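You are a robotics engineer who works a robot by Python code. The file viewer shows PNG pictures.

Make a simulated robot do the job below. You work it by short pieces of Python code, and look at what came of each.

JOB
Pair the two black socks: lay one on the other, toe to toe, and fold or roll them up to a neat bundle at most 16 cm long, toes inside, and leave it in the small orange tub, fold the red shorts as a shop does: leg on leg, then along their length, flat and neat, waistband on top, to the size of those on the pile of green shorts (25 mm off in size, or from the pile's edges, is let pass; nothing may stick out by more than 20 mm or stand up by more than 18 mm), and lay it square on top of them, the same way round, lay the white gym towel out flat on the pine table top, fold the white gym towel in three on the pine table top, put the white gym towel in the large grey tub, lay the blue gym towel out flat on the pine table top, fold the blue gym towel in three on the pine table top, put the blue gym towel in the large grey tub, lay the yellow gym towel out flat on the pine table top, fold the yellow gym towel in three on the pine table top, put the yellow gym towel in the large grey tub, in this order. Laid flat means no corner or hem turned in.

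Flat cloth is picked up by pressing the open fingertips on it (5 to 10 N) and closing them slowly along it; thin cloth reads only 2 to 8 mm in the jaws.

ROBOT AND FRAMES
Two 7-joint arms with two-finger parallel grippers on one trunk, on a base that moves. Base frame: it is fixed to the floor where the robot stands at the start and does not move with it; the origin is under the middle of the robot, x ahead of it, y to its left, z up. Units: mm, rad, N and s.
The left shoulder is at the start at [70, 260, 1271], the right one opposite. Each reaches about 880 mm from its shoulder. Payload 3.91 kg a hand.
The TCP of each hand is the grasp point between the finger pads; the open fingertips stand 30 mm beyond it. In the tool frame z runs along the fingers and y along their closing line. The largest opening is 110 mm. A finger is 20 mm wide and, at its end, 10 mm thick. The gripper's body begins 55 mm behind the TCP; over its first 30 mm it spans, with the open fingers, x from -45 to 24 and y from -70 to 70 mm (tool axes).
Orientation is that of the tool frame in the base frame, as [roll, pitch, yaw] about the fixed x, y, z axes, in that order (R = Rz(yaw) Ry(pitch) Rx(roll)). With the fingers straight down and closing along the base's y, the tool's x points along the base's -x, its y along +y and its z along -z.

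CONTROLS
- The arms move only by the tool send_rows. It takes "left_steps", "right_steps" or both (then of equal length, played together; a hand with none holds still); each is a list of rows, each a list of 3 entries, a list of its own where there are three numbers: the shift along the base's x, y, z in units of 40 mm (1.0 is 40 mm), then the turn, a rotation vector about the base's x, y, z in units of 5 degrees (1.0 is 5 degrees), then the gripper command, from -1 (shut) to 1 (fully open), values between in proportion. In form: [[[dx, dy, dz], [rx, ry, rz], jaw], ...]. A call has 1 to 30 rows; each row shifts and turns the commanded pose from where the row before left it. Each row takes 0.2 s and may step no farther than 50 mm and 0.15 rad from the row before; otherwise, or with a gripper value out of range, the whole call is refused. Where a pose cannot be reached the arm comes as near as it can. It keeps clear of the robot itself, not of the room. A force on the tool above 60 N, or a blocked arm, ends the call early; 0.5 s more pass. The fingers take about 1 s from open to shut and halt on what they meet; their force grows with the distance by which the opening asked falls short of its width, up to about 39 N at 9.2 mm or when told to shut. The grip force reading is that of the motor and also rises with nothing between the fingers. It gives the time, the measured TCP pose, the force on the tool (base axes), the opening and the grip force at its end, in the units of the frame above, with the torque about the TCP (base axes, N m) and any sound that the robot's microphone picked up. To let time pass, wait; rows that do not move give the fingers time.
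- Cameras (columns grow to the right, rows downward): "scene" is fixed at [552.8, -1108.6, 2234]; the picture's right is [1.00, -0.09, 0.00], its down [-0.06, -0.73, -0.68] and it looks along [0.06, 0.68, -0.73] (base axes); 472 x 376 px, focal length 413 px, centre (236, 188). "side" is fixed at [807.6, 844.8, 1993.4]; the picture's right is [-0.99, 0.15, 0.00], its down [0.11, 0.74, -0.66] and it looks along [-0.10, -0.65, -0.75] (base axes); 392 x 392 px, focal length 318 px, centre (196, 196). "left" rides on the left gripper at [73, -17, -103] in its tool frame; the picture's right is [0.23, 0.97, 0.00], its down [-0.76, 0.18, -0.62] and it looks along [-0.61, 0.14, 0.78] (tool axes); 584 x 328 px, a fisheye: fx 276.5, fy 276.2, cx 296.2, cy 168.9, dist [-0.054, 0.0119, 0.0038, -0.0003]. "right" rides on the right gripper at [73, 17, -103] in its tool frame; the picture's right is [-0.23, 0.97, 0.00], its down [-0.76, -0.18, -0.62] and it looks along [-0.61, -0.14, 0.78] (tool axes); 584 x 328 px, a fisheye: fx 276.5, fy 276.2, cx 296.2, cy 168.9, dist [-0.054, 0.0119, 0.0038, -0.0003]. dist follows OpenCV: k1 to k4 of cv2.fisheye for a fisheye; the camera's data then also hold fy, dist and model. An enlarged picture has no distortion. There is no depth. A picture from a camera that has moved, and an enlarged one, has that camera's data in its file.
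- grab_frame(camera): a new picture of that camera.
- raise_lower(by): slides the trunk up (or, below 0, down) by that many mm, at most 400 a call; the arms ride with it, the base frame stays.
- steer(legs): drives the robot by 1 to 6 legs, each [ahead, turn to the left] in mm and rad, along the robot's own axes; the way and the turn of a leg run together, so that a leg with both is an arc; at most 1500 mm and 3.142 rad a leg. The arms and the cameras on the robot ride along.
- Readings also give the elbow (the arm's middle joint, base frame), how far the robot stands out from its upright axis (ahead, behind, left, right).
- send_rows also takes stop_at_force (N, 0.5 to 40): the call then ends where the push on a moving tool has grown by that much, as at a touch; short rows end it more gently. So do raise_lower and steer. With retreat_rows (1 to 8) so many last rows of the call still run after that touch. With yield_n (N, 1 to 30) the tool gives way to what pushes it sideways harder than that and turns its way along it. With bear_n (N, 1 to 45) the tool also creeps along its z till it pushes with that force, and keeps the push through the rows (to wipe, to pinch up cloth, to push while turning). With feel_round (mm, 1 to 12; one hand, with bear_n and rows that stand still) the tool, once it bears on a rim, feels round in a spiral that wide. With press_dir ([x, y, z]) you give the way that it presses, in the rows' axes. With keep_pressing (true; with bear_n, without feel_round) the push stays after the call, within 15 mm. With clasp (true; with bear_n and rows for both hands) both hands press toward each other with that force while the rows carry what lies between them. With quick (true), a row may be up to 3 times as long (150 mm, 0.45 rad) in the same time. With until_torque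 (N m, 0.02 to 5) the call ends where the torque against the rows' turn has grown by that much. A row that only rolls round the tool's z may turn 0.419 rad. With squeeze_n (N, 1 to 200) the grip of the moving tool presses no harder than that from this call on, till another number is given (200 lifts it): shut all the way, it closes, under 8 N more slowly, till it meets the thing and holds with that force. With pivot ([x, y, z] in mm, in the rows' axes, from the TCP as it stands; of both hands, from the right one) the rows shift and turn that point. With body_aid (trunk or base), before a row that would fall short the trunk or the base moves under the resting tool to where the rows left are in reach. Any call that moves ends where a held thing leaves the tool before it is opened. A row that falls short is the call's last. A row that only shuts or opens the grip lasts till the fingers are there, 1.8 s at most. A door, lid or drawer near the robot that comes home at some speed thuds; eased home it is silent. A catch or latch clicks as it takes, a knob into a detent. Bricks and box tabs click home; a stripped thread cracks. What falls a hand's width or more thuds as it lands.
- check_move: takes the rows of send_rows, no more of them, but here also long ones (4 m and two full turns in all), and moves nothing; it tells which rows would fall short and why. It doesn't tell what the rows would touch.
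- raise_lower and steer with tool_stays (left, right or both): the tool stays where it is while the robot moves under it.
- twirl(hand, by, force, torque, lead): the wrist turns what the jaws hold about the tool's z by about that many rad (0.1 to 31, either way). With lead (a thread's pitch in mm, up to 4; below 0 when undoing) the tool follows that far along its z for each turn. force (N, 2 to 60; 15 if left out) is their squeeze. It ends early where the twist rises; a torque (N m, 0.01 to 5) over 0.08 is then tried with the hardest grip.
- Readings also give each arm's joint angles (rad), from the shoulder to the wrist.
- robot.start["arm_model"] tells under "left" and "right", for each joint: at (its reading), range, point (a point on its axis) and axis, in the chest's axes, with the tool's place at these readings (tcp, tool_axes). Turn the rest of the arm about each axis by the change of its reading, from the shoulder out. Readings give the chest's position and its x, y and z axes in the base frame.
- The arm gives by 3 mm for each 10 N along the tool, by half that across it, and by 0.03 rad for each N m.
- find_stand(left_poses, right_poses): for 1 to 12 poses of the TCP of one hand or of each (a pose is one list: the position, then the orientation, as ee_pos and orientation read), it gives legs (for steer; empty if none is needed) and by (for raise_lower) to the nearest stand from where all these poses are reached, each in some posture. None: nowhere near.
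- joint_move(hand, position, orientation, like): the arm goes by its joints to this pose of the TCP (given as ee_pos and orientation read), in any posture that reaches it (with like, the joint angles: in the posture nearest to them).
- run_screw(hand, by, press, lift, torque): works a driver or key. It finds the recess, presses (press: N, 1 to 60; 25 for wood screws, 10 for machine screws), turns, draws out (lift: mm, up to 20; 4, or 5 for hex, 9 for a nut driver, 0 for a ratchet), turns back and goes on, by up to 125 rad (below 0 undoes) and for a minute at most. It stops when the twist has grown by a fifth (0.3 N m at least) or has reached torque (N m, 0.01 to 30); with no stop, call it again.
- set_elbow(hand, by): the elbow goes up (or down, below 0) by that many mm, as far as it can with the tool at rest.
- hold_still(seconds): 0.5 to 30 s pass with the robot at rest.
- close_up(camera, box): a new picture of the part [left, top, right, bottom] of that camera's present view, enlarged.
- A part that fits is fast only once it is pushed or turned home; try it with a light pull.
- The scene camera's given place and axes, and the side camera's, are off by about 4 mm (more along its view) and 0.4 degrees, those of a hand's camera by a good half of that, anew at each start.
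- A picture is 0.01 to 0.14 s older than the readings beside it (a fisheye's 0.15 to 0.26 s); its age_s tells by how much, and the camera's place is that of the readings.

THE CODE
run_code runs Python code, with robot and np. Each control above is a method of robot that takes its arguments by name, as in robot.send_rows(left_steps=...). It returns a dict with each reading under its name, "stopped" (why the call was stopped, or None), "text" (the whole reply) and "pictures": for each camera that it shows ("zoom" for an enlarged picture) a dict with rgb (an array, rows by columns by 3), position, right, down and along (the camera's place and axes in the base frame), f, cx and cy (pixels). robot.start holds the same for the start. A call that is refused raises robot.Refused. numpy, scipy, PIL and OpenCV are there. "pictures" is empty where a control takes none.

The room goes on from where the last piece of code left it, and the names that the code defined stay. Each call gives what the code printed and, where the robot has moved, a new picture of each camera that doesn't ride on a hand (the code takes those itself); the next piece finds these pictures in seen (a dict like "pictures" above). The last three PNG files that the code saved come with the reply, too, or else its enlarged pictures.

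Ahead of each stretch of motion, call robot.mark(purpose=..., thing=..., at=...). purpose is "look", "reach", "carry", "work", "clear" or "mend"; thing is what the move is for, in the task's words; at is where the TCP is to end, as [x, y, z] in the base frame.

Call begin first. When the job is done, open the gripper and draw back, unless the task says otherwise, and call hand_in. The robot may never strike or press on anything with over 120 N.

Request:
begin()

```text
The code runs in /workdir/runs/start0.
clock: 0.0
left_ee_pos: [611.7, 162.1, 999.8]
left_orientation: [-3.142, 0.0, 3.14]
left_contact_force: [0.0, 0.0, 0.0]
left_wrist_torque: [0.0, 0.0, 0.0]
left_grip_width: 110.0
left_finger_force: 0.1
left_joint angles: [1.761, 0.227, -2.016, 1.283, -1.234, 0.29, 2.634]
left_elbow: [441.0, 318.0, 1329.0]
right_ee_pos: [292.7, -120.3, 1563.6]
right_orientation: [-3.142, -0.002, -3.14]
right_contact_force: [0.0, 0.0, 0.0]
right_wrist_torque: [0.0, 0.0, 0.0]
right_grip_width: 110.0
right_finger_force: 0.0
right_joint angles: [2.939, 0.298, -2.164, 1.412, 0.874, 2.011, -1.349]
right_elbow: [161.0, -347.0, 1629.0]
trunk travel left (down, up): [-781.0, 159.0]
robot x, y, heading: [2.1, 0.4, -0.001]
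stands out: [660.0, 280.0, 400.0, 430.0]
chest position: [0.2, -0.0, 1271.2]
chest axes: [[1.0, 0.0, -0.0002], [0.0, 1.0, 0.0], [0.0002, 0.0, 1.0]]
at 0 s; pictures: scene, side
```

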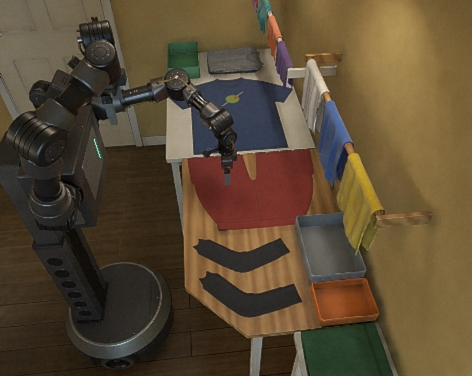

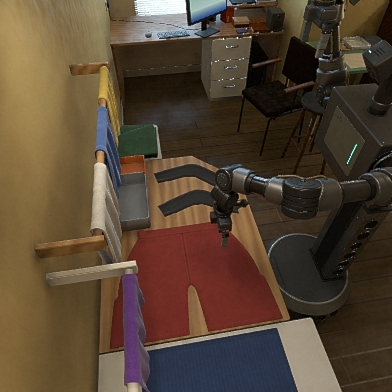

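```python
import json, os
from PIL import Image
print(robot.start.keys())
for k,v in robot.start.items():
    if k not in('pictures','text'): print(k, v)
def save(p,name,scale=1):
    im=Image.fromarray(p['rgb'] if isinstance(p,dict) else p)
    if scale!=1: im=im.resize((int(im.width*scale),int(im.height*scale)),Image.LANCZOS)
    im.save(name)
for c,p in robot.start['pictures'].items():
    print(c,{k:v for k,v in p.items() if k!='rgb'})
r=robot.close_up(camera='scene',box=[160,130,420,376])
z=r['pictures']['zoom']; print({k:v for k,v in z.items() if k!='rgb'},z['rgb'].shape)
save(z,'a.png')
r=robot.close_up(camera='side',box=[70,110,330,392]); save(r['pictures']['zoom'],'b.png')
r=robot.close_up(camera='scene',box=[140,0,400,200]); save(r['pictures']['zoom'],'c.png')
print(os.getcwd())
```

```text
dict_keys(['stopped', 'text', 'clock', 'left_ee_pos', 'left_orientation', 'left_contact_force', 'left_wrist_torque', 'left_grip_width', 'left_finger_force', 'left_joint angles', 'left_elbow', 'right_ee_pos', 'right_orientation', 'right_contact_force', 'right_wrist_torque', 'right_grip_width', 'right_finger_force', 'right_joint angles', 'right_elbow', 'trunk travel left (down, up)', 'robot x, y, heading', 'stands out', 'chest position', 'chest axes', 'pictures', 'arm_model'])
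stopped None
clock 0.0
left_ee_pos [611.7, 162.1, 999.8]
left_orientation [-3.142, 0.0, 3.14]
left_contact_force [0.0, 0.0, 0.0]
left_wrist_torque [0.0, 0.0, 0.0]
left_grip_width 110.0
left_finger_force 0.1
left_joint angles [1.761, 0.227, -2.016, 1.283, -1.234, 0.29, 2.634]
left_elbow [441.0, 318.0, 1329.0]
right_ee_pos [292.7, -120.3, 1563.6]
right_orientation [-3.142, -0.002, -3.14]
right_contact_force [0.0, 0.0, 0.0]
right_wrist_torque [0.0, 0.0, 0.0]
right_grip_width 110.0
right_finger_force 0.0
right_joint angles [2.939, 0.298, -2.164, 1.412, 0.874, 2.011, -1.349]
right_elbow [161.0, -347.0, 1629.0]
trunk travel left (down, up) [-781.0, 159.0]
robot x, y, heading [2.1, 0.4, -0.001]
stands out [660.0, 280.0, 400.0, 430.0]
chest position [0.2, -0.0, 1271.2]
chest axes [[1.0, 0.0, -0.0002], [0.0, 1.0, 0.0], [0.0002, 0.0, 1.0]]
arm_model {'left': {'at': [1.76034, 0.22689, -2.01533, 1.28264, -1.23447, 0.28955, 2.63335], 'range': [[-1.15192, 2.96706], [-0.40143, 2.56563], [-2.56563, 2.56563], [0.03491, 2.51327], [-1.46608, 1.46608], [-2.00713, 2.00713], [-3.00197, 3.00197]], 'point': [[69.8, 187.8, 0.1], [69.8, 260.1, 0.1], [178.4, 285.7, 20.9], [440.6, 318.0, 57.7], [592.1, 151.5, -6.8], [611.4, 162.2, -81.1], [611.4, 162.2, -136.1]], 'axis': [[0.0, -1.0, 0.0], [-0.1885, 0.0, 0.9821], [-0.9569, -0.2249, -0.1837], [0.0752, 0.419, -0.9049], [-0.8378, -0.4656, -0.2852], [-0.4857, 0.8741, -0.0004], [0.0, 0.0005, 1.0]], 'slides': [False, False, False, False, False, False, False], 'tcp': [611.4, 162.1, -271.1], 'tool_axes': [[-1.0, 0.0011, 0.0], [0.0011, 1.0, -0.0005], [0.0, -0.0005, -1.0]]}, 'right': {'at': [2.93896, 0.29793, -2.16456, 1.4118, 0.87441, 2.01027, -1.34931], 'range': [[-1.15192, 2.96706], [-0.40143, 2.56563], [-2.56563, 2.56563], [0.03491, 2.51327], [-1.46608,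 1.46608], [-2.00713, 2.00713], [-3.00197, 3.00197]], 'point': [[69.8, -187.8, 0.1], [69.8, -260.2, 0.1], [91.6, -293.5, 106.4], [161.0, -346.7, 358.3], [307.9, -188.8, 449.6], [292.4, -120.4, 482.6], [292.3, -120.3, 427.6]], 'axis': [[0.0, -1.0, 0.0], [0.9796, 0.0, -0.2011], [0.1923, -0.2936, 0.9364], [-0.7789, 0.5348, 0.3276], [0.0954, -0.4153, 0.9047], [-0.9752, -0.2214, 0.0011], [-0.0013, 0.0004, -1.0]], 'slides': [False, False, False, False, False, False, False], 'tcp': [292.1, -120.3, 292.6], 'tool_axes': [[-1.0, -0.0018, 0.0013], [-0.0018, 1.0, 0.0004], [-0.0013, 0.0004, -1.0]]}}
scene {'position': array([  552.8, -1108.6,  2234. ]), 'right': array([ 0.9963, -0.0856,  0.    ]), 'down': array([-0.0626, -0.7286, -0.682 ]), 'along': array([ 0.0584,  0.6795, -0.7313]), 'f': 413.1, 'cx': 236.0, 'cy': 188.0, 'age_s': 0.044}
right {'position': array([ 220.3, -103.4, 1665.9]), 'right': array([ 0.2267,  0.9739, -0.0014]), 'down': array([ 0.7626, -0.1766,  0.6222]), 'along': array([ 0.6058, -0.1421, -0.7828]), 'f': 276.5, 'cx': 296.2, 'cy': 168.9, 'fy': 276.2, 'dist': array([-0.054 ,  0.0119,  0.0038, -0.0003]), 'model': 'fisheye', 'age_s': 0.22}
left {'position': array([ 538.7,  145. , 1101.4]), 'right': array([-0.225 ,  0.9744, -0.0018]), 'down': array([0.7623, 0.1772, 0.6225]), 'along': array([ 0.6069,  0.1387, -0.7827]), 'f': 276.5, 'cx': 296.2, 'cy': 168.9, 'fy': 276.2, 'dist': array([-0.054 ,  0.0119,  0.0038, -0.0003]), 'model': 'fisheye', 'age_s': 0.217}
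side {'position': array([ 807.6,  844.8, 1993.4]), 'right': array([-0.9886,  0.1506,  0.    ]), 'down': array([ 0.1134,  0.7447, -0.6577]), 'along': array([-0.099 , -0.6502, -0.7533]), 'f': 318.4, 'cx': 196.0, 'cy': 196.0, 'age_s': 0.03}
{'position': array([  552.8, -1108.6,  2234. ]), 'right': array([ 0.9963, -0.0856,  0.    ]), 'down': array([-0.0626, -0.7286, -0.682 ]), 'along': array([ 0.0584,  0.6795, -0.7313]), 'f': 631.5, 'cx': 153.5, 'cy': 88.7, 'age_s': 0.044} (376, 472, 3)
/workdir/runs/start0
at 0 s; pictures: a.png, b.png, c.png
```

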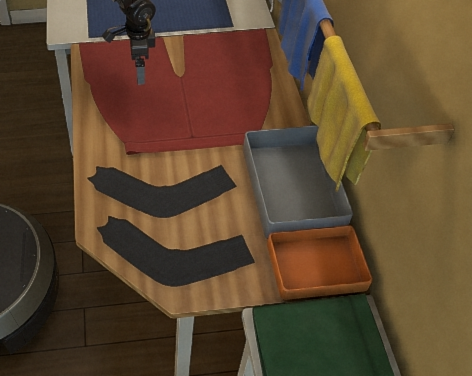

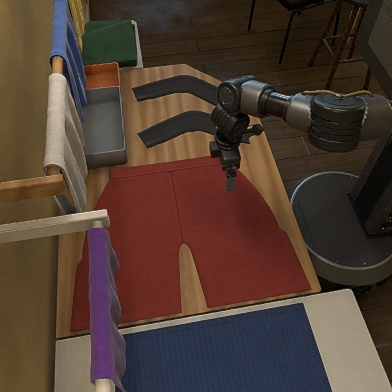

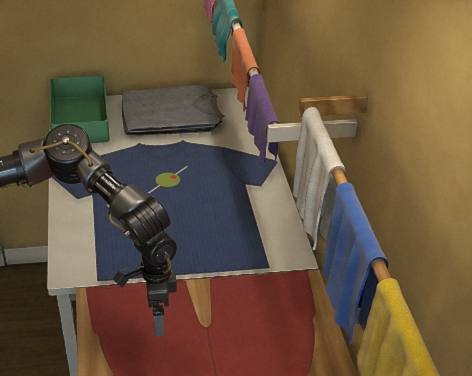

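```python
import cv2
from scipy.spatial.transform import Rotation as Rot
def ray(p,u,v):
    if p.get('model')=='fisheye':
        K=np.array([[p['f'],0,p['cx']],[0,p['fy'],p['cy']],[0,0,1.]])
        q=cv2.fisheye.undistortPoints(np.array([[[u,v]]],float),K,np.array(p['dist'],float).reshape(4,1))[0,0]
        x,y=q
    else:
        x=(u-p['cx'])/p['f']; y=(v-p['cy'])/p.get('fy',p['f'])
    d=x*np.array(p['right'])+y*np.array(p['down'])+np.array(p['along'])
    return np.array(p['position'],float),d/np.linalg.norm(d)
def onz(p,u,v,z):
    o,d=ray(p,u,v); return o+d*(z-o[2])/d[2]
def proj(p,X):
    X=np.atleast_2d(np.array(X,float))-np.array(p['position'])
    c=np.stack([X@np.array(p['right']),X@np.array(p['down']),X@np.array(p['along'])],-1)
    if p.get('model')=='fisheye':
        r=np.hypot(c[:,0],c[:,1]); th=np.arctan2(r,c[:,2]); k=p['dist']
        td=th*(1+k[0]*th**2+k[1]*th**4+k[2]*th**6+k[3]*th**8)
        s=td/np.maximum(r,1e-9)
        return np.stack([p['cx']+p['f']*c[:,0]*s,p['cy']+p['fy']*c[:,1]*s],-1)
    return np.stack([p['cx']+p['f']*c[:,0]/c[:,2],p['cy']+p.get('fy',p['f'])*c[:,1]/c[:,2]],-1)
def tri(*obs):
    A=np.zeros((3,3));b=np.zeros(3);R=[]
    for p,u,v in obs:
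        o,d=ray(p,u,v);M=np.eye(3)-np.outer(d,d);A+=M;b+=M@o;R.append((o,d))
    X=np.linalg.solve(A,b)
    return X,[float(np.linalg.norm(np.cross(X-o,d))) for o,d in R]
def zoom(cam,box): return robot.close_up(camera=cam,box=[float(b) for b in box])['pictures']['zoom']
def frame(cam): return robot.grab_frame(camera=cam)['pictures'][cam]
def ortho(p,z,x0,x1,y0,y1,res=1.0,grid=50,name=None):
    # top view: picture up = +x, picture left = +y
    xs=np.arange(x1,x0,-res); ys=np.arange(y1,y0,-res)
    X,Y=np.meshgrid(xs,ys,indexing='ij')
    uv=proj(p,np.stack([X.ravel(),Y.ravel(),np.full(X.size,z)],-1)).astype(np.float32)
    im=cv2.remap(np.ascontiguousarray(p['rgb']),uv[:,0].reshape(X.shape),uv[:,1].reshape(X.shape),cv2.INTER_CUBIC)
    if grid: im=addgrid(im,x0,x1,y0,y1,res,grid)
    if name: Image.fromarray(im).save(name)
    return im
def addgrid(im,x0,x1,y0,y1,res,grid):
    im=im.copy(); ov=im.copy()
    for x in np.arange(np.ceil(x0/grid)*grid,x1+1,grid):
        r=int(round((x1-x)/res)); cv2.line(ov,(0,r),(im.shape[1],r),(255,255,255),1)
    for y in np.arange(np.ceil(y0/grid)*grid,y1+1,grid):
        c=int(round((y1-y)/res)); cv2.line(ov,(c,0),(c,im.shape[0]),(255,255,255),1)
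    im=cv2.addWeighted(im,0.75,ov,0.25,0)
    for x in np.arange(np.ceil(x0/grid)*grid,x1+1,grid):
        r=int(round((x1-x)/res)); cv2.putText(im,str(int(x)),(2,r-2),0,0.38,(0,255,255),1)
    for y in np.arange(np.ceil(y0/grid)*grid,y1+1,grid):
        c=int(round((y1-y)/res)); cv2.putText(im,str(int(y)),(c+2,im.shape[0]-4),0,0.38,(255,255,0),1)
    return im
save(frame('left'),'a.png',2); save(frame('right'),'b.png',2)
```

```text
at 0 s; pictures: a.png, b.png
```

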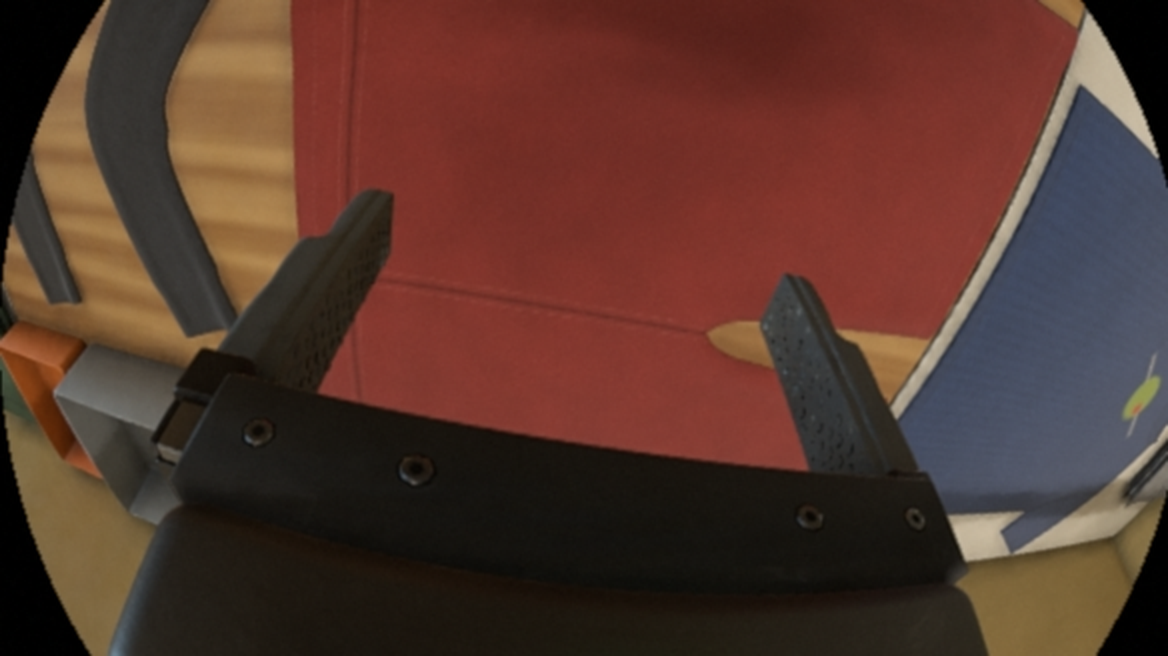

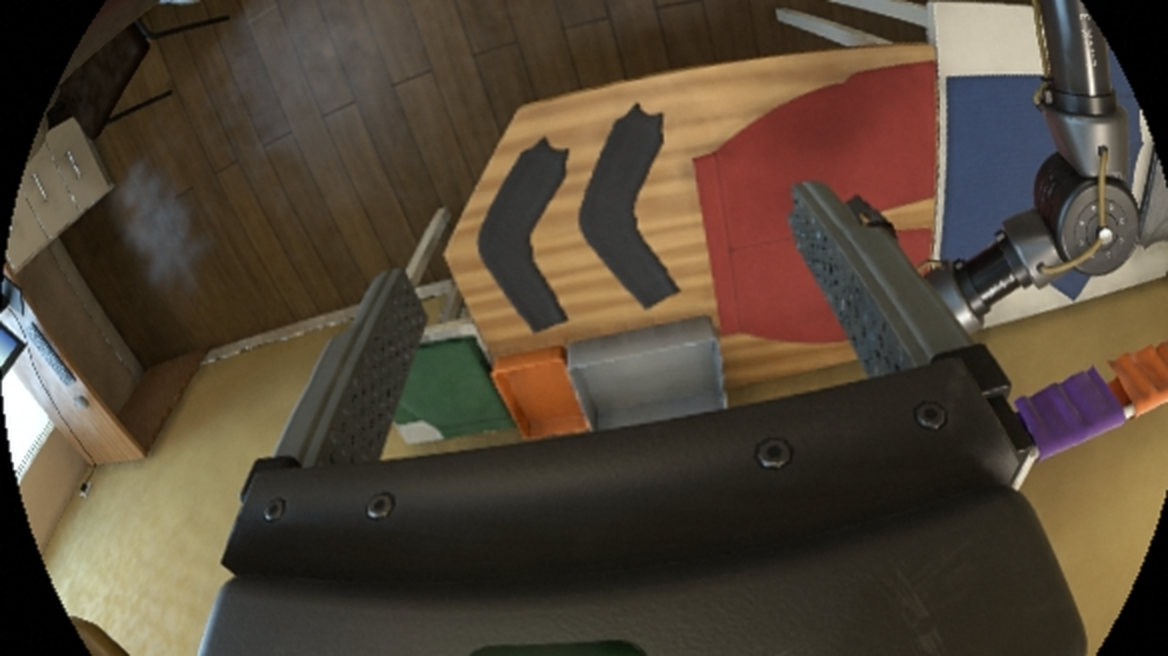

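```python
Pl=frame('left');Pr=frame('right');Ps=frame('scene');Pd=frame('side')
zs=zoom('scene',[180,210,330,330]); zd=zoom('side',[140,140,250,250])
save(zs,'a.png',2); save(zd,'b.png',2)
zr=zoom('right',[200,30,400,200]); save(zr,'c.png',2)
```

```text
at 0 s; pictures: a.png, b.png, c.png
```

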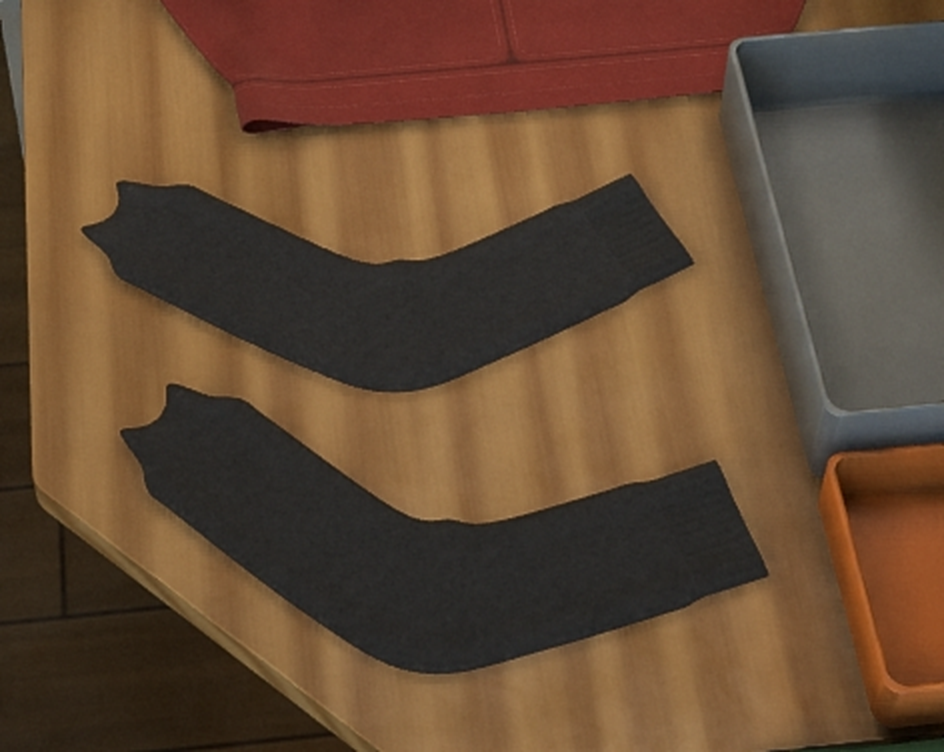

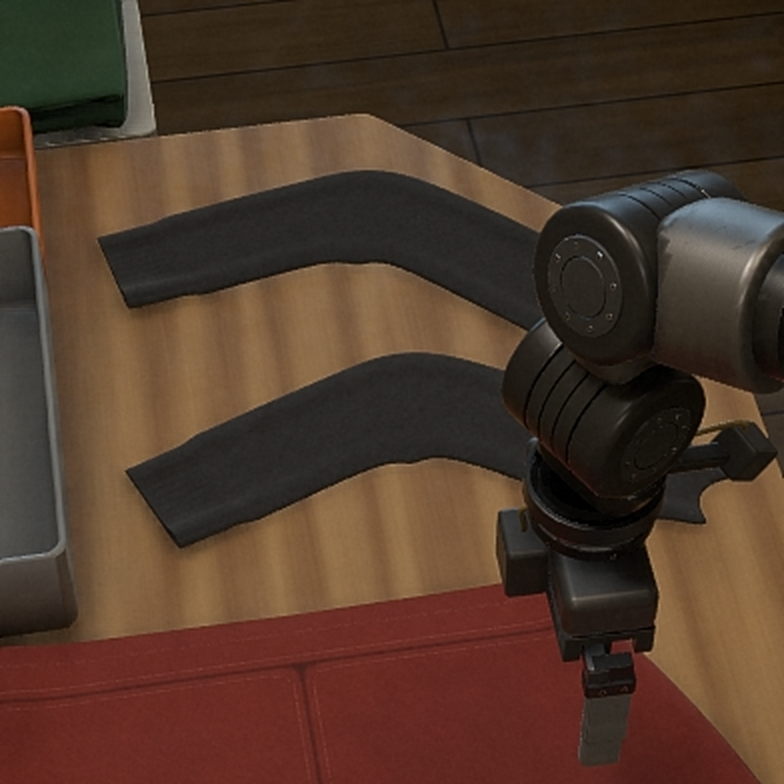

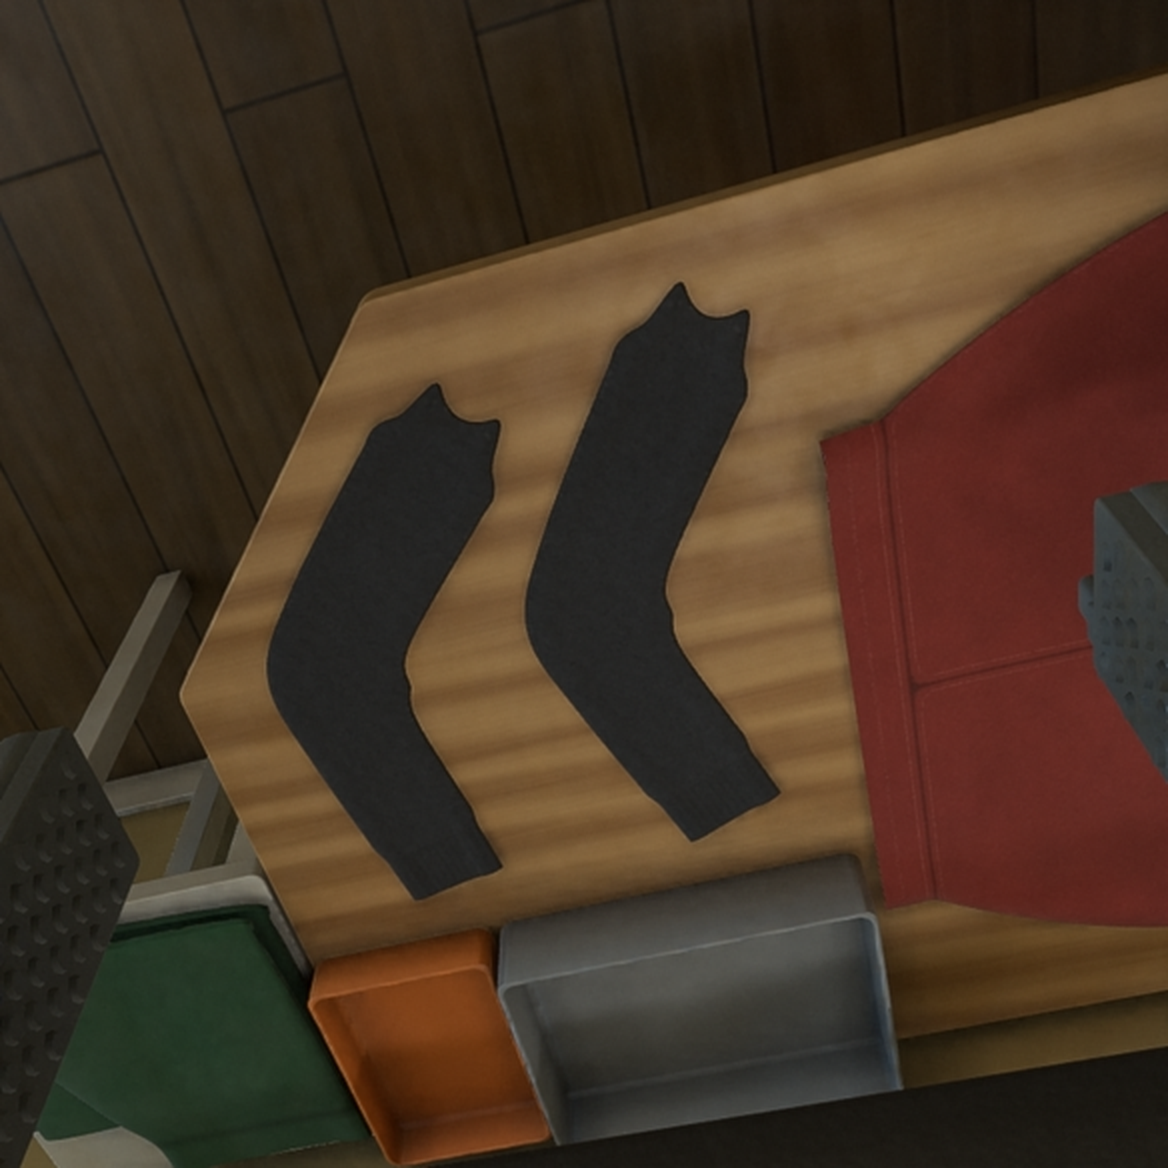

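```python
pts={'A1':[(zs,632,174),(zd,181,547),(zr,780,793)],'A2':[(zs,694,264),(zd,125,471),(zr,695,841)],
'B1':[(zs,717,460),(zd,129,307),(zr,502,867)],'B2':[(zs,768,575),(zd,98,238),(zr,417,900)],
'seam':[(zs,512,62),(zd,303,667),(zr,914,686)],'toeA':[(zs,119,181),(zd,705,523),(zr,749,311)]}
for k,o in pts.items():
    o=[(p,u/2,v/2) for p,u,v in o]
    X,e=tri(*o); print(k,X.round(1),np.round(e,1),tri(o[0],o[1])[0].round(1))
```

```text
A1 [821.6 -76.9 798.7] [11.1  9.1  5.7] [822.2 -81.  799.8]
A2 [ 853.1 -149.2  795. ] [10.3  8.9  7.2] [ 853.2 -154.7  795.9]
B1 [ 840.  -299.7  799.8] [10.3  9.5  5.1] [ 840.  -303.4  801.3]
B2 [ 858.  -376.9  796.5] [9.9 9.8 6. ] [ 857.5 -381.3  797.8]
seam [753.   28.8 796.8] [11.   8.6  5.7] [753.8  24.8 797.5]
toeA [473.  -48.3 793.6] [10.8  8.7  4. ] [473.9 -50.9 794.4]
at 0 s; pictures: none, as the robot has not moved
```

```python
def mosaic(cam,z,x0,x1,y0,y1,res=1.0,grid=50,name=None,n=3,P=None):
    # sharp top view out of several enlarged pictures
    P=P or frame(cam)
    H=len(np.arange(x1,x0,-res));W=len(np.arange(y1,y0,-res))
    out=np.zeros((H,W,3),np.uint8)
    rs=np.linspace(0,H,n+1).astype(int);cs=np.linspace(0,W,n+1).astype(int)
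    h,w=P['rgb'].shape[:2]
    for i in range(n):
        for j in range(n):
            xs=x1-np.arange(rs[i],rs[i+1])*res; ys=y1-np.arange(cs[j],cs[j+1])*res
            X,Y=np.meshgrid(xs,ys,indexing='ij'); G=np.stack([X.ravel(),Y.ravel(),np.full(X.size,z)],-1)
            uv=proj(P,G); lo=np.maximum(uv.min(0)-2,0); hi=np.minimum(uv.max(0)+2,[w,h])
            if (hi-lo).min()<6: continue
            q=zoom(cam,[lo[0],lo[1],hi[0],hi[1]])
            uv=proj(q,G).astype(np.float32)
            out[rs[i]:rs[i+1],cs[j]:cs[j+1]]=cv2.remap(np.ascontiguousarray(q['rgb']),uv[:,0].reshape(X.shape),uv[:,1].reshape(X.shape),cv2.INTER_CUBIC)
    if grid: out=addgrid(out,x0,x1,y0,y1,res,grid)
    if name: Image.fromarray(out).save(name)
    return out
mosaic('scene',795,350,1250,-800,650,res=1.1,name='a.png')
mosaic('side',795,350,1250,-900,550,res=1.1,name='b.png');
```

```text
at 0 s; pictures: a.png, b.png
```

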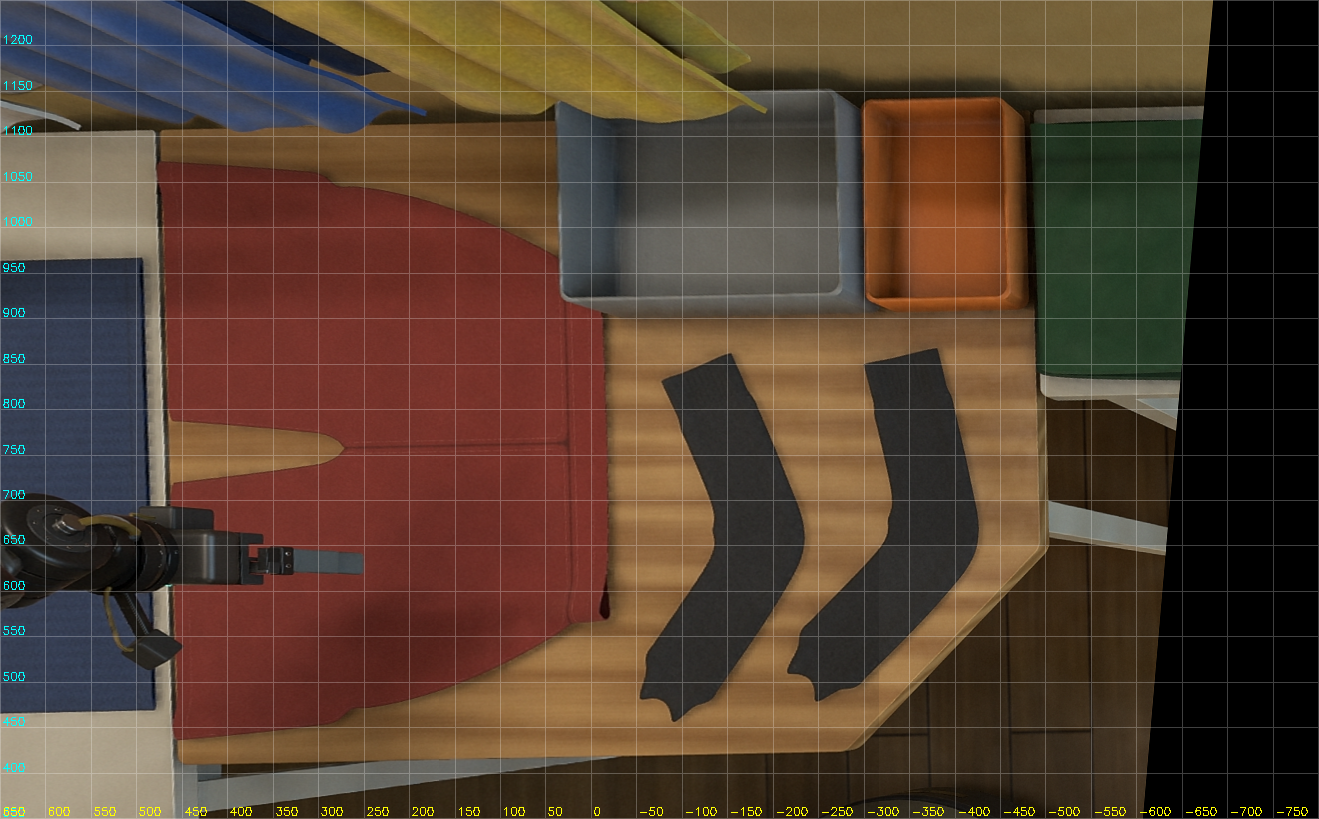

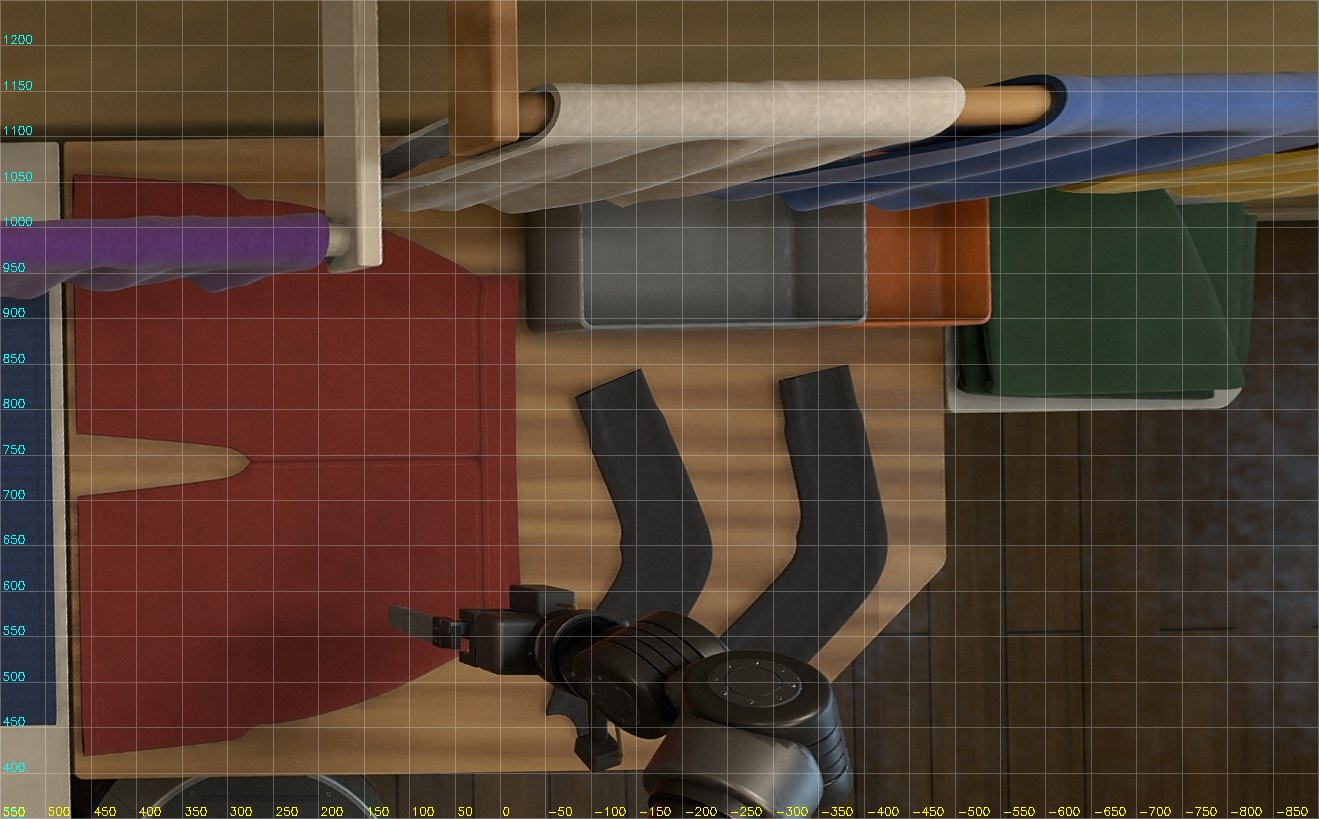

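```python
zg1=zoom('side',[105,110,175,180]); save(zg1,'a.png',2.5)
zg2=zoom('right',[180,145,275,240]); save(zg2,'b.png',1.7)
zg3=zoom('scene',[280,286,400,376]); save(zg3,'c.png',2)
```

```text
at 0 s; pictures: a.png, b.png, c.png
```

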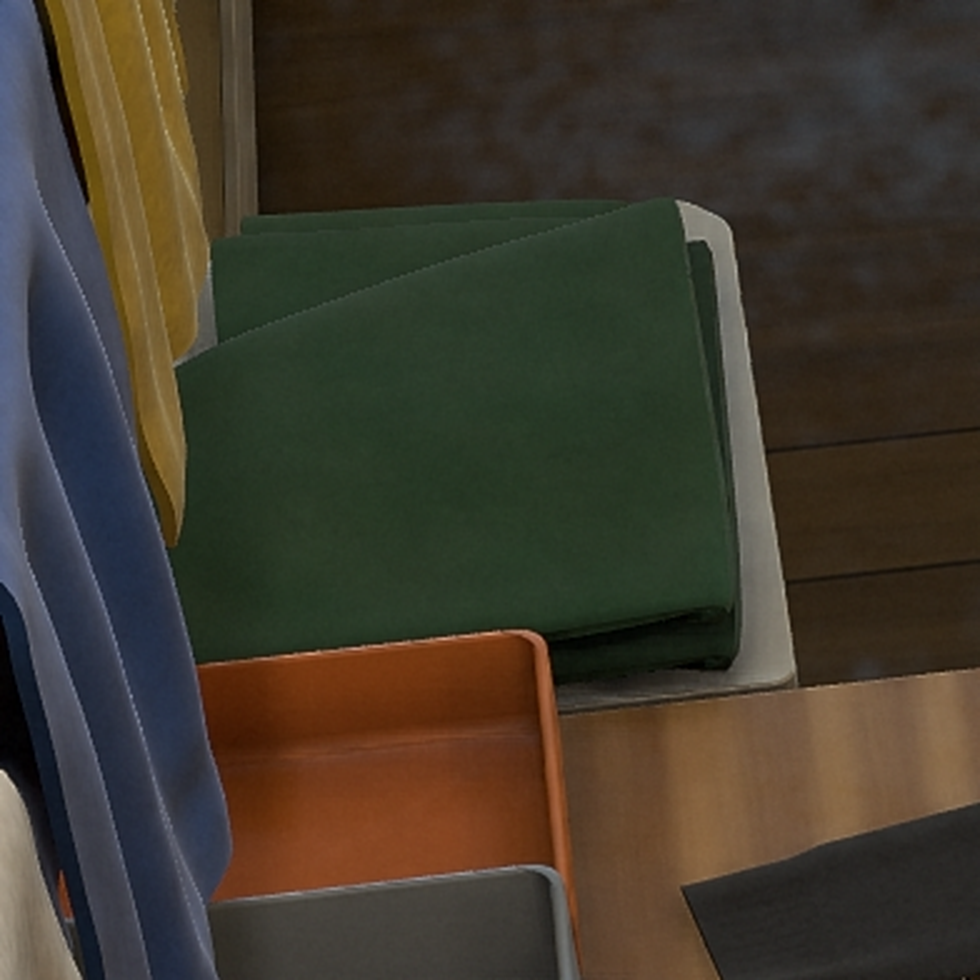

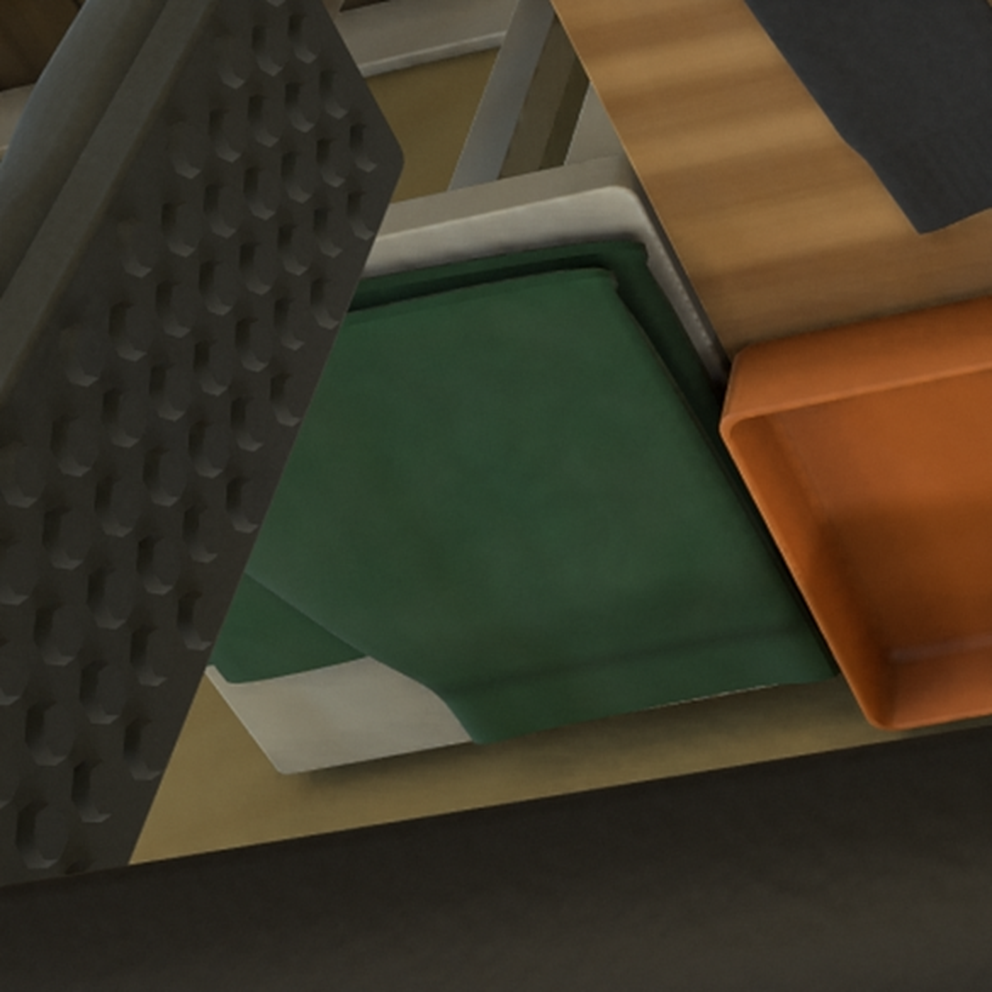

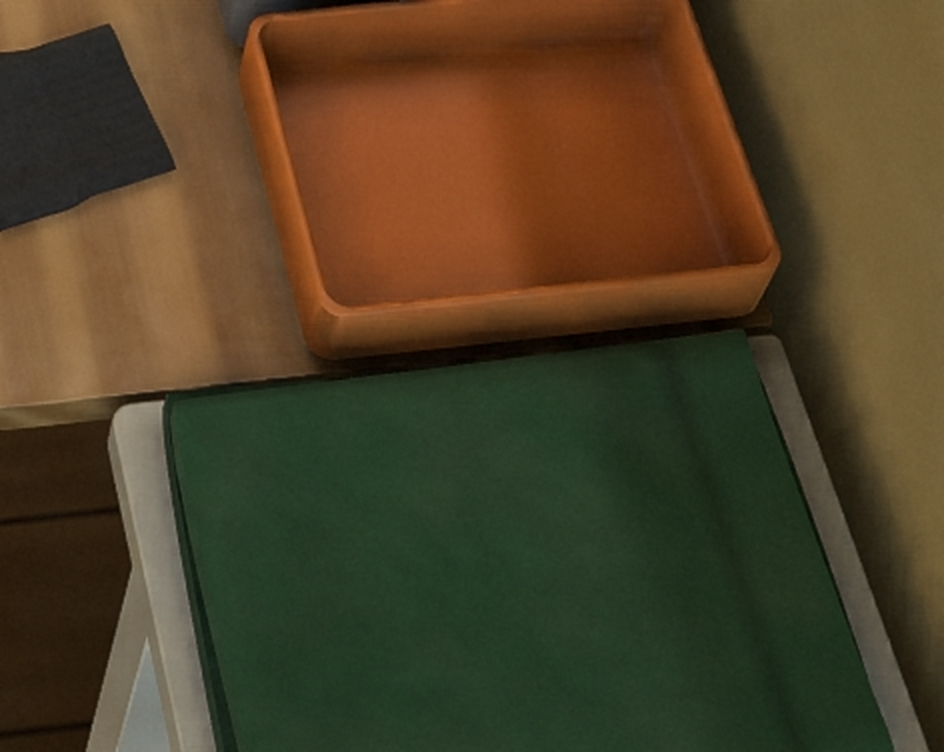

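```python
zt1=zoom('scene',[270,40,450,260]); save(zt1,'a.png',2.5)
zt2=zoom('side',[20,50,180,300]); save(zt2,'b.png',2.7)
print(zt1['f'],zt2['f'])
```

```text
706.1 499.3
at 0 s; pictures: a.png, b.png
```

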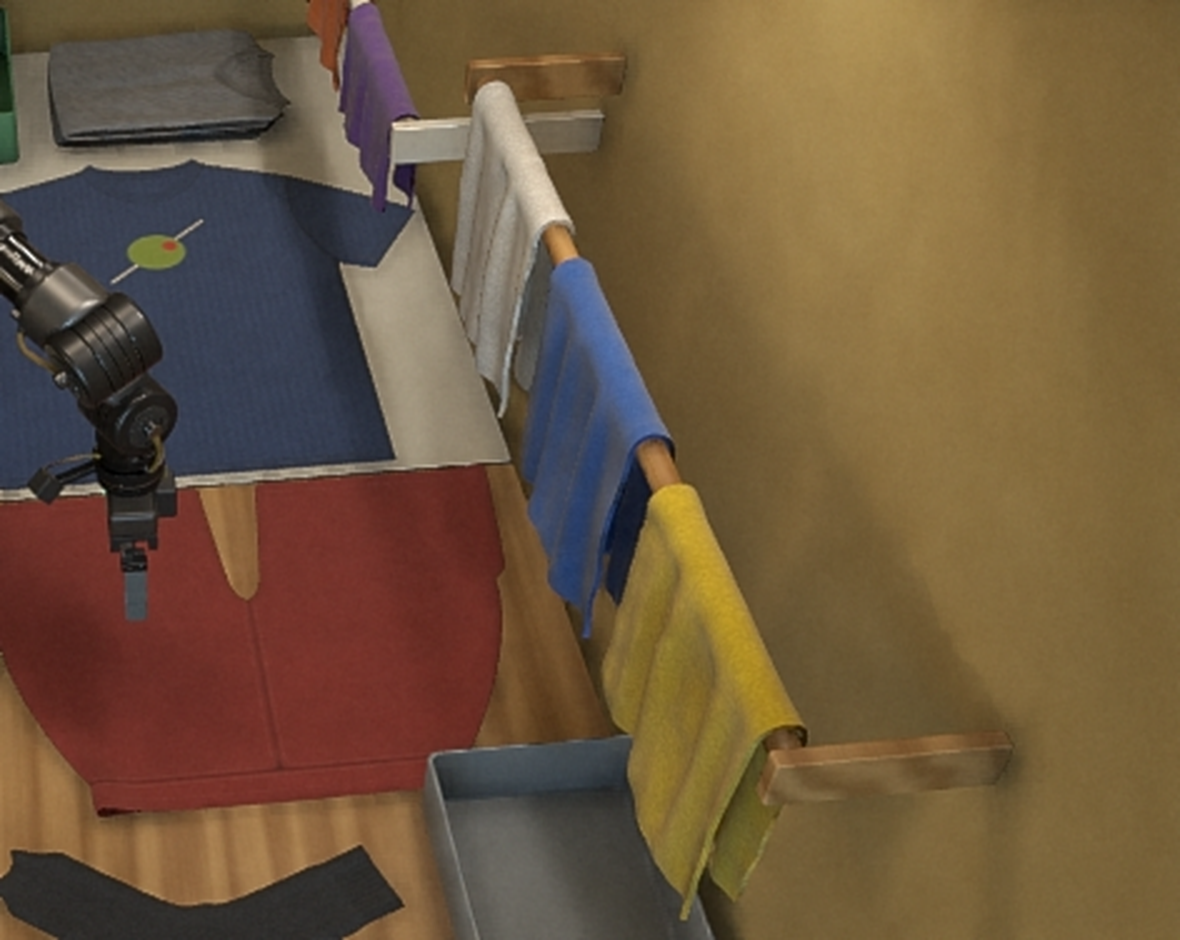

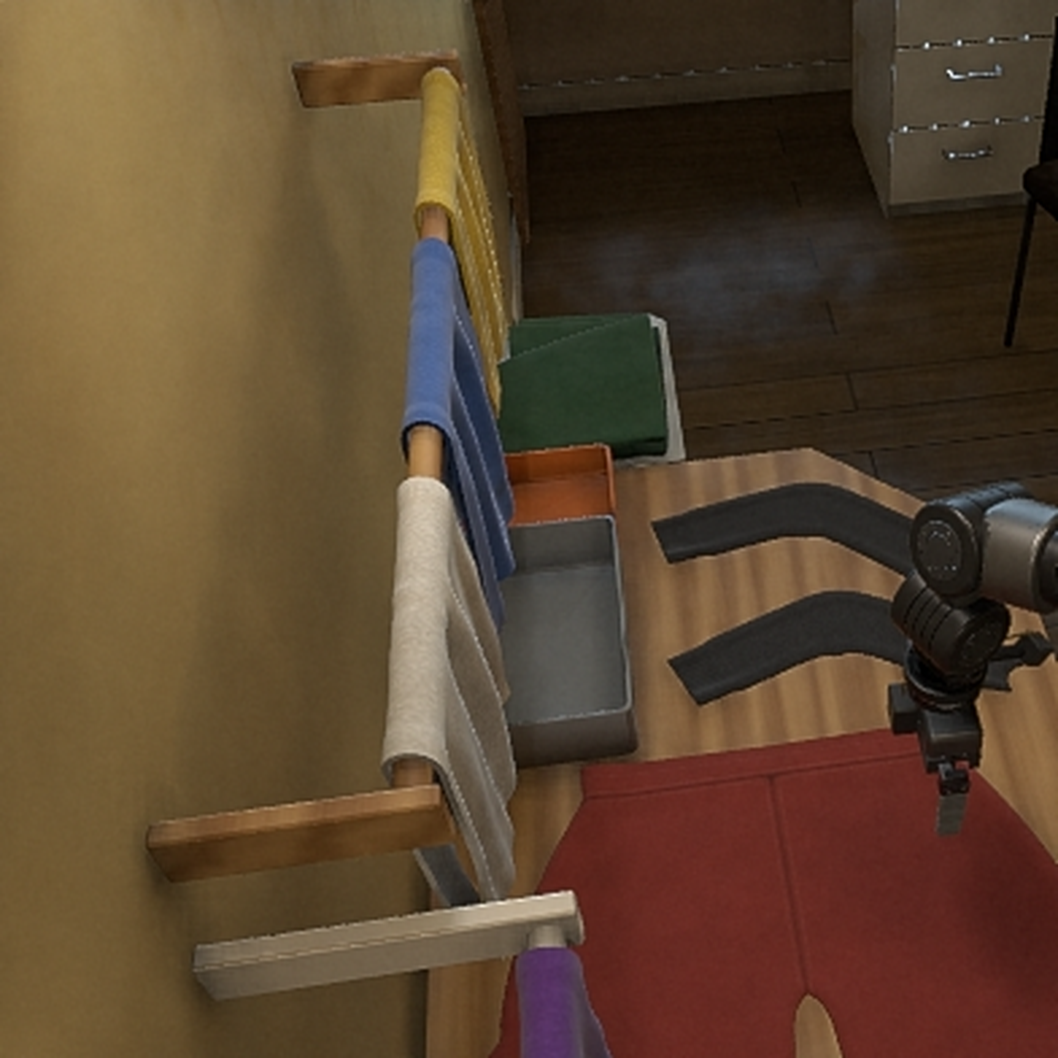

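```python
tcp=np.array([611.7,162.1,999.8])
def zoomat(cam,X,half,P=None):
    P=P or frame(cam); u,v=proj(P,X)[0]; return zoom(cam,[u-half,v-half,u+half,v+half])
def marks(p,Xs,scale=2,col=(0,255,0)):
    im=np.array(Image.fromarray(p['rgb']).resize((int(p['rgb'].shape[1]*scale),int(p['rgb'].shape[0]*scale)),Image.LANCZOS))
    for u,v in proj(p,Xs): cv2.circle(im,(int(round(u*scale)),int(round(v*scale))),2,col,-1)
    return im
tips=[tcp+[dx,dy,-30] for dx in(-10,10) for dy in(-65,-55,55,65)]
f1=zoomat('scene',tcp,32); f2=zoomat('side',tcp,32)
save(marks(f1,tips,2.5),'a.png'); save(marks(f2,tips,2.5),'b.png')
print((proj(f1,tips)*2.5).round(),(proj(f2,tips)*2.5).round(), f1['f'],f2['f'])
save(marks(Pl,tips,2),'c.png')
```

```text
[[572. 704.]
 [570. 679.]
 [547. 417.]
 [545. 394.]
 [642. 699.]
 [639. 675.]
 [613. 413.]
 [611. 390.]] [[471. 351.]
 [479. 381.]
 [567. 737.]
 [576. 771.]
 [396. 360.]
 [403. 390.]
 [487. 747.]
 [495. 782.]] 2427.2 1950.2
at 0 s; pictures: a.png, b.png, c.png
```

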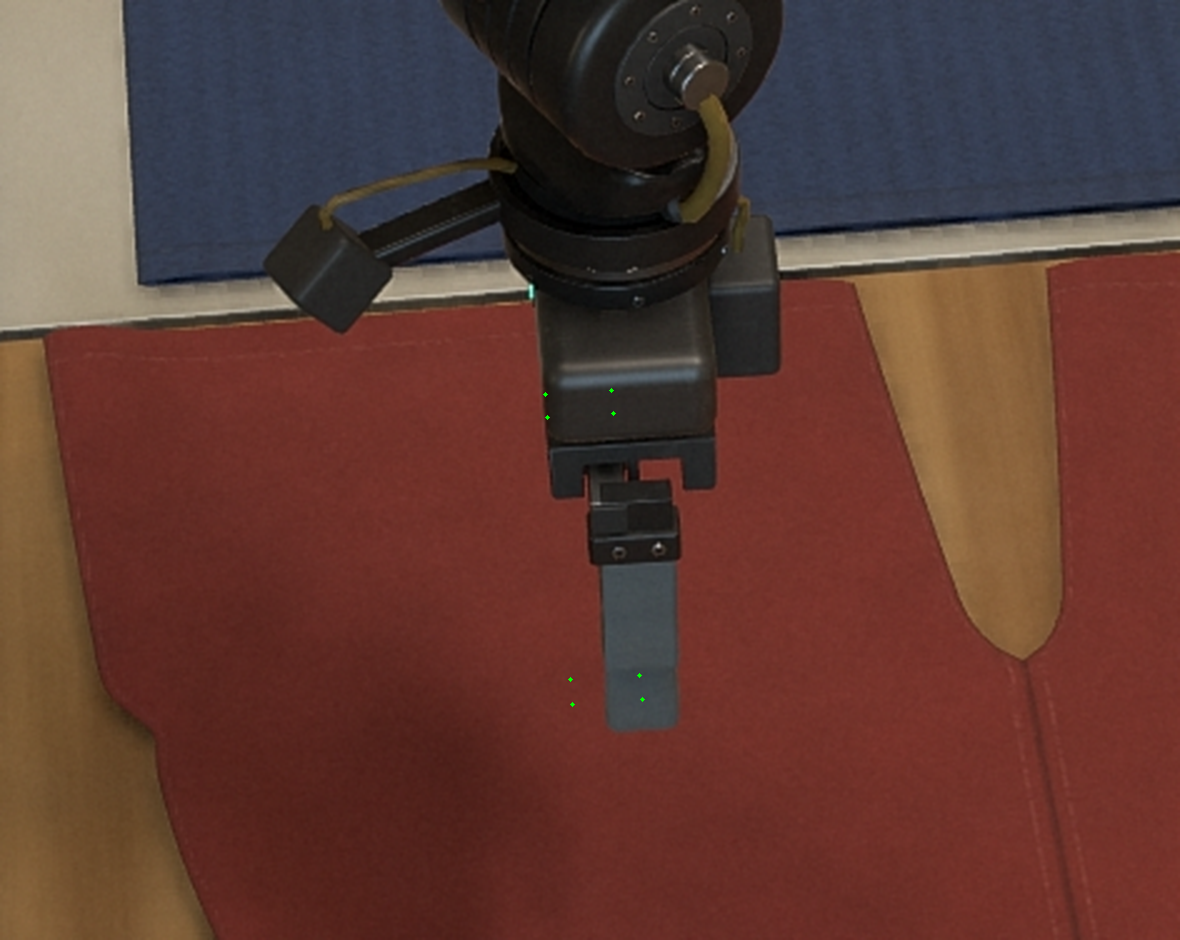

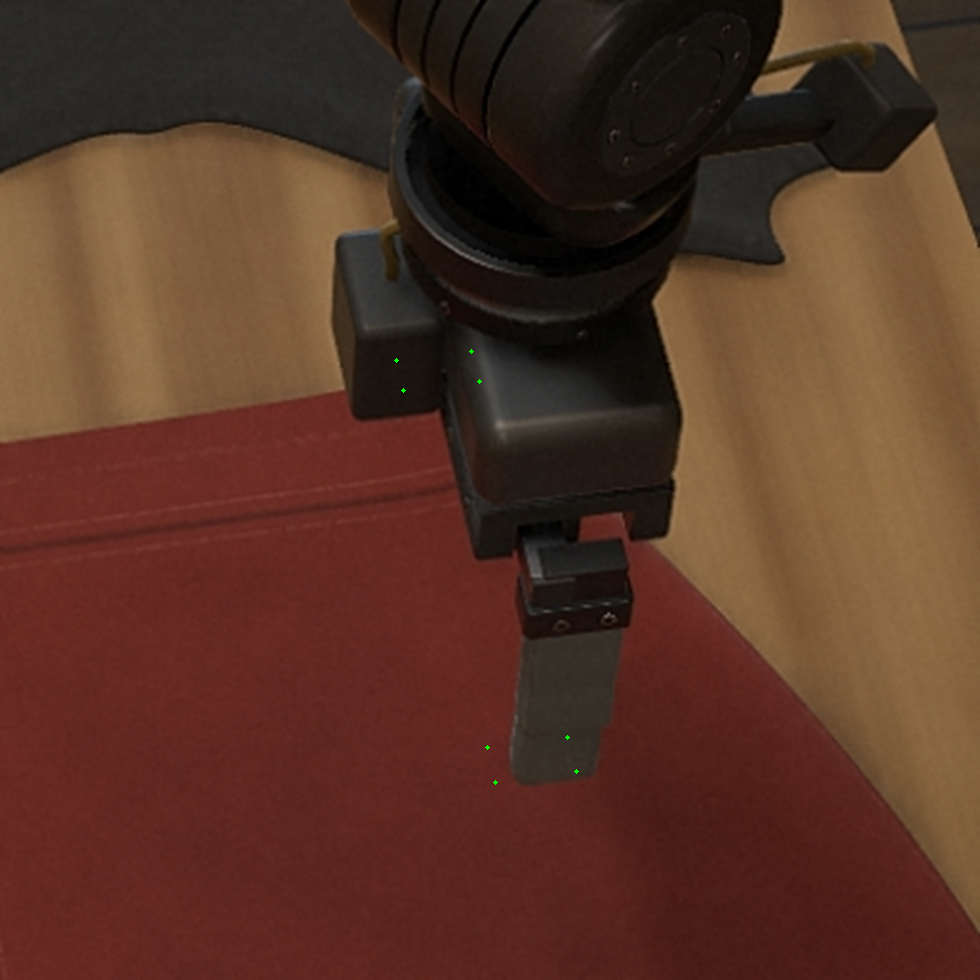

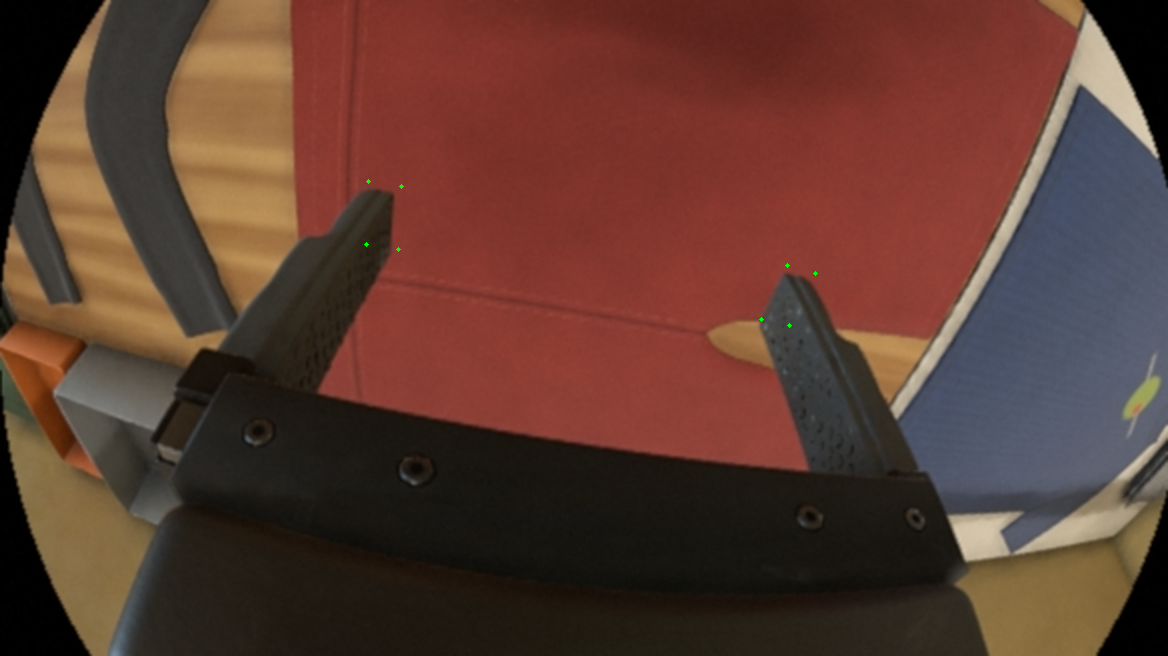

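```python
l1=zoom('left',[0,100,140,240]); l2=zoom('left',[330,0,584,200]); 
save(l1,'a.png',1.5); save(l2,'b.png',1.5)
d2=zoom('side',[95,260,315,392]); save(d2,'c.png',2.5)
```

```text
at 0 s; pictures: a.png, b.png, c.png
```

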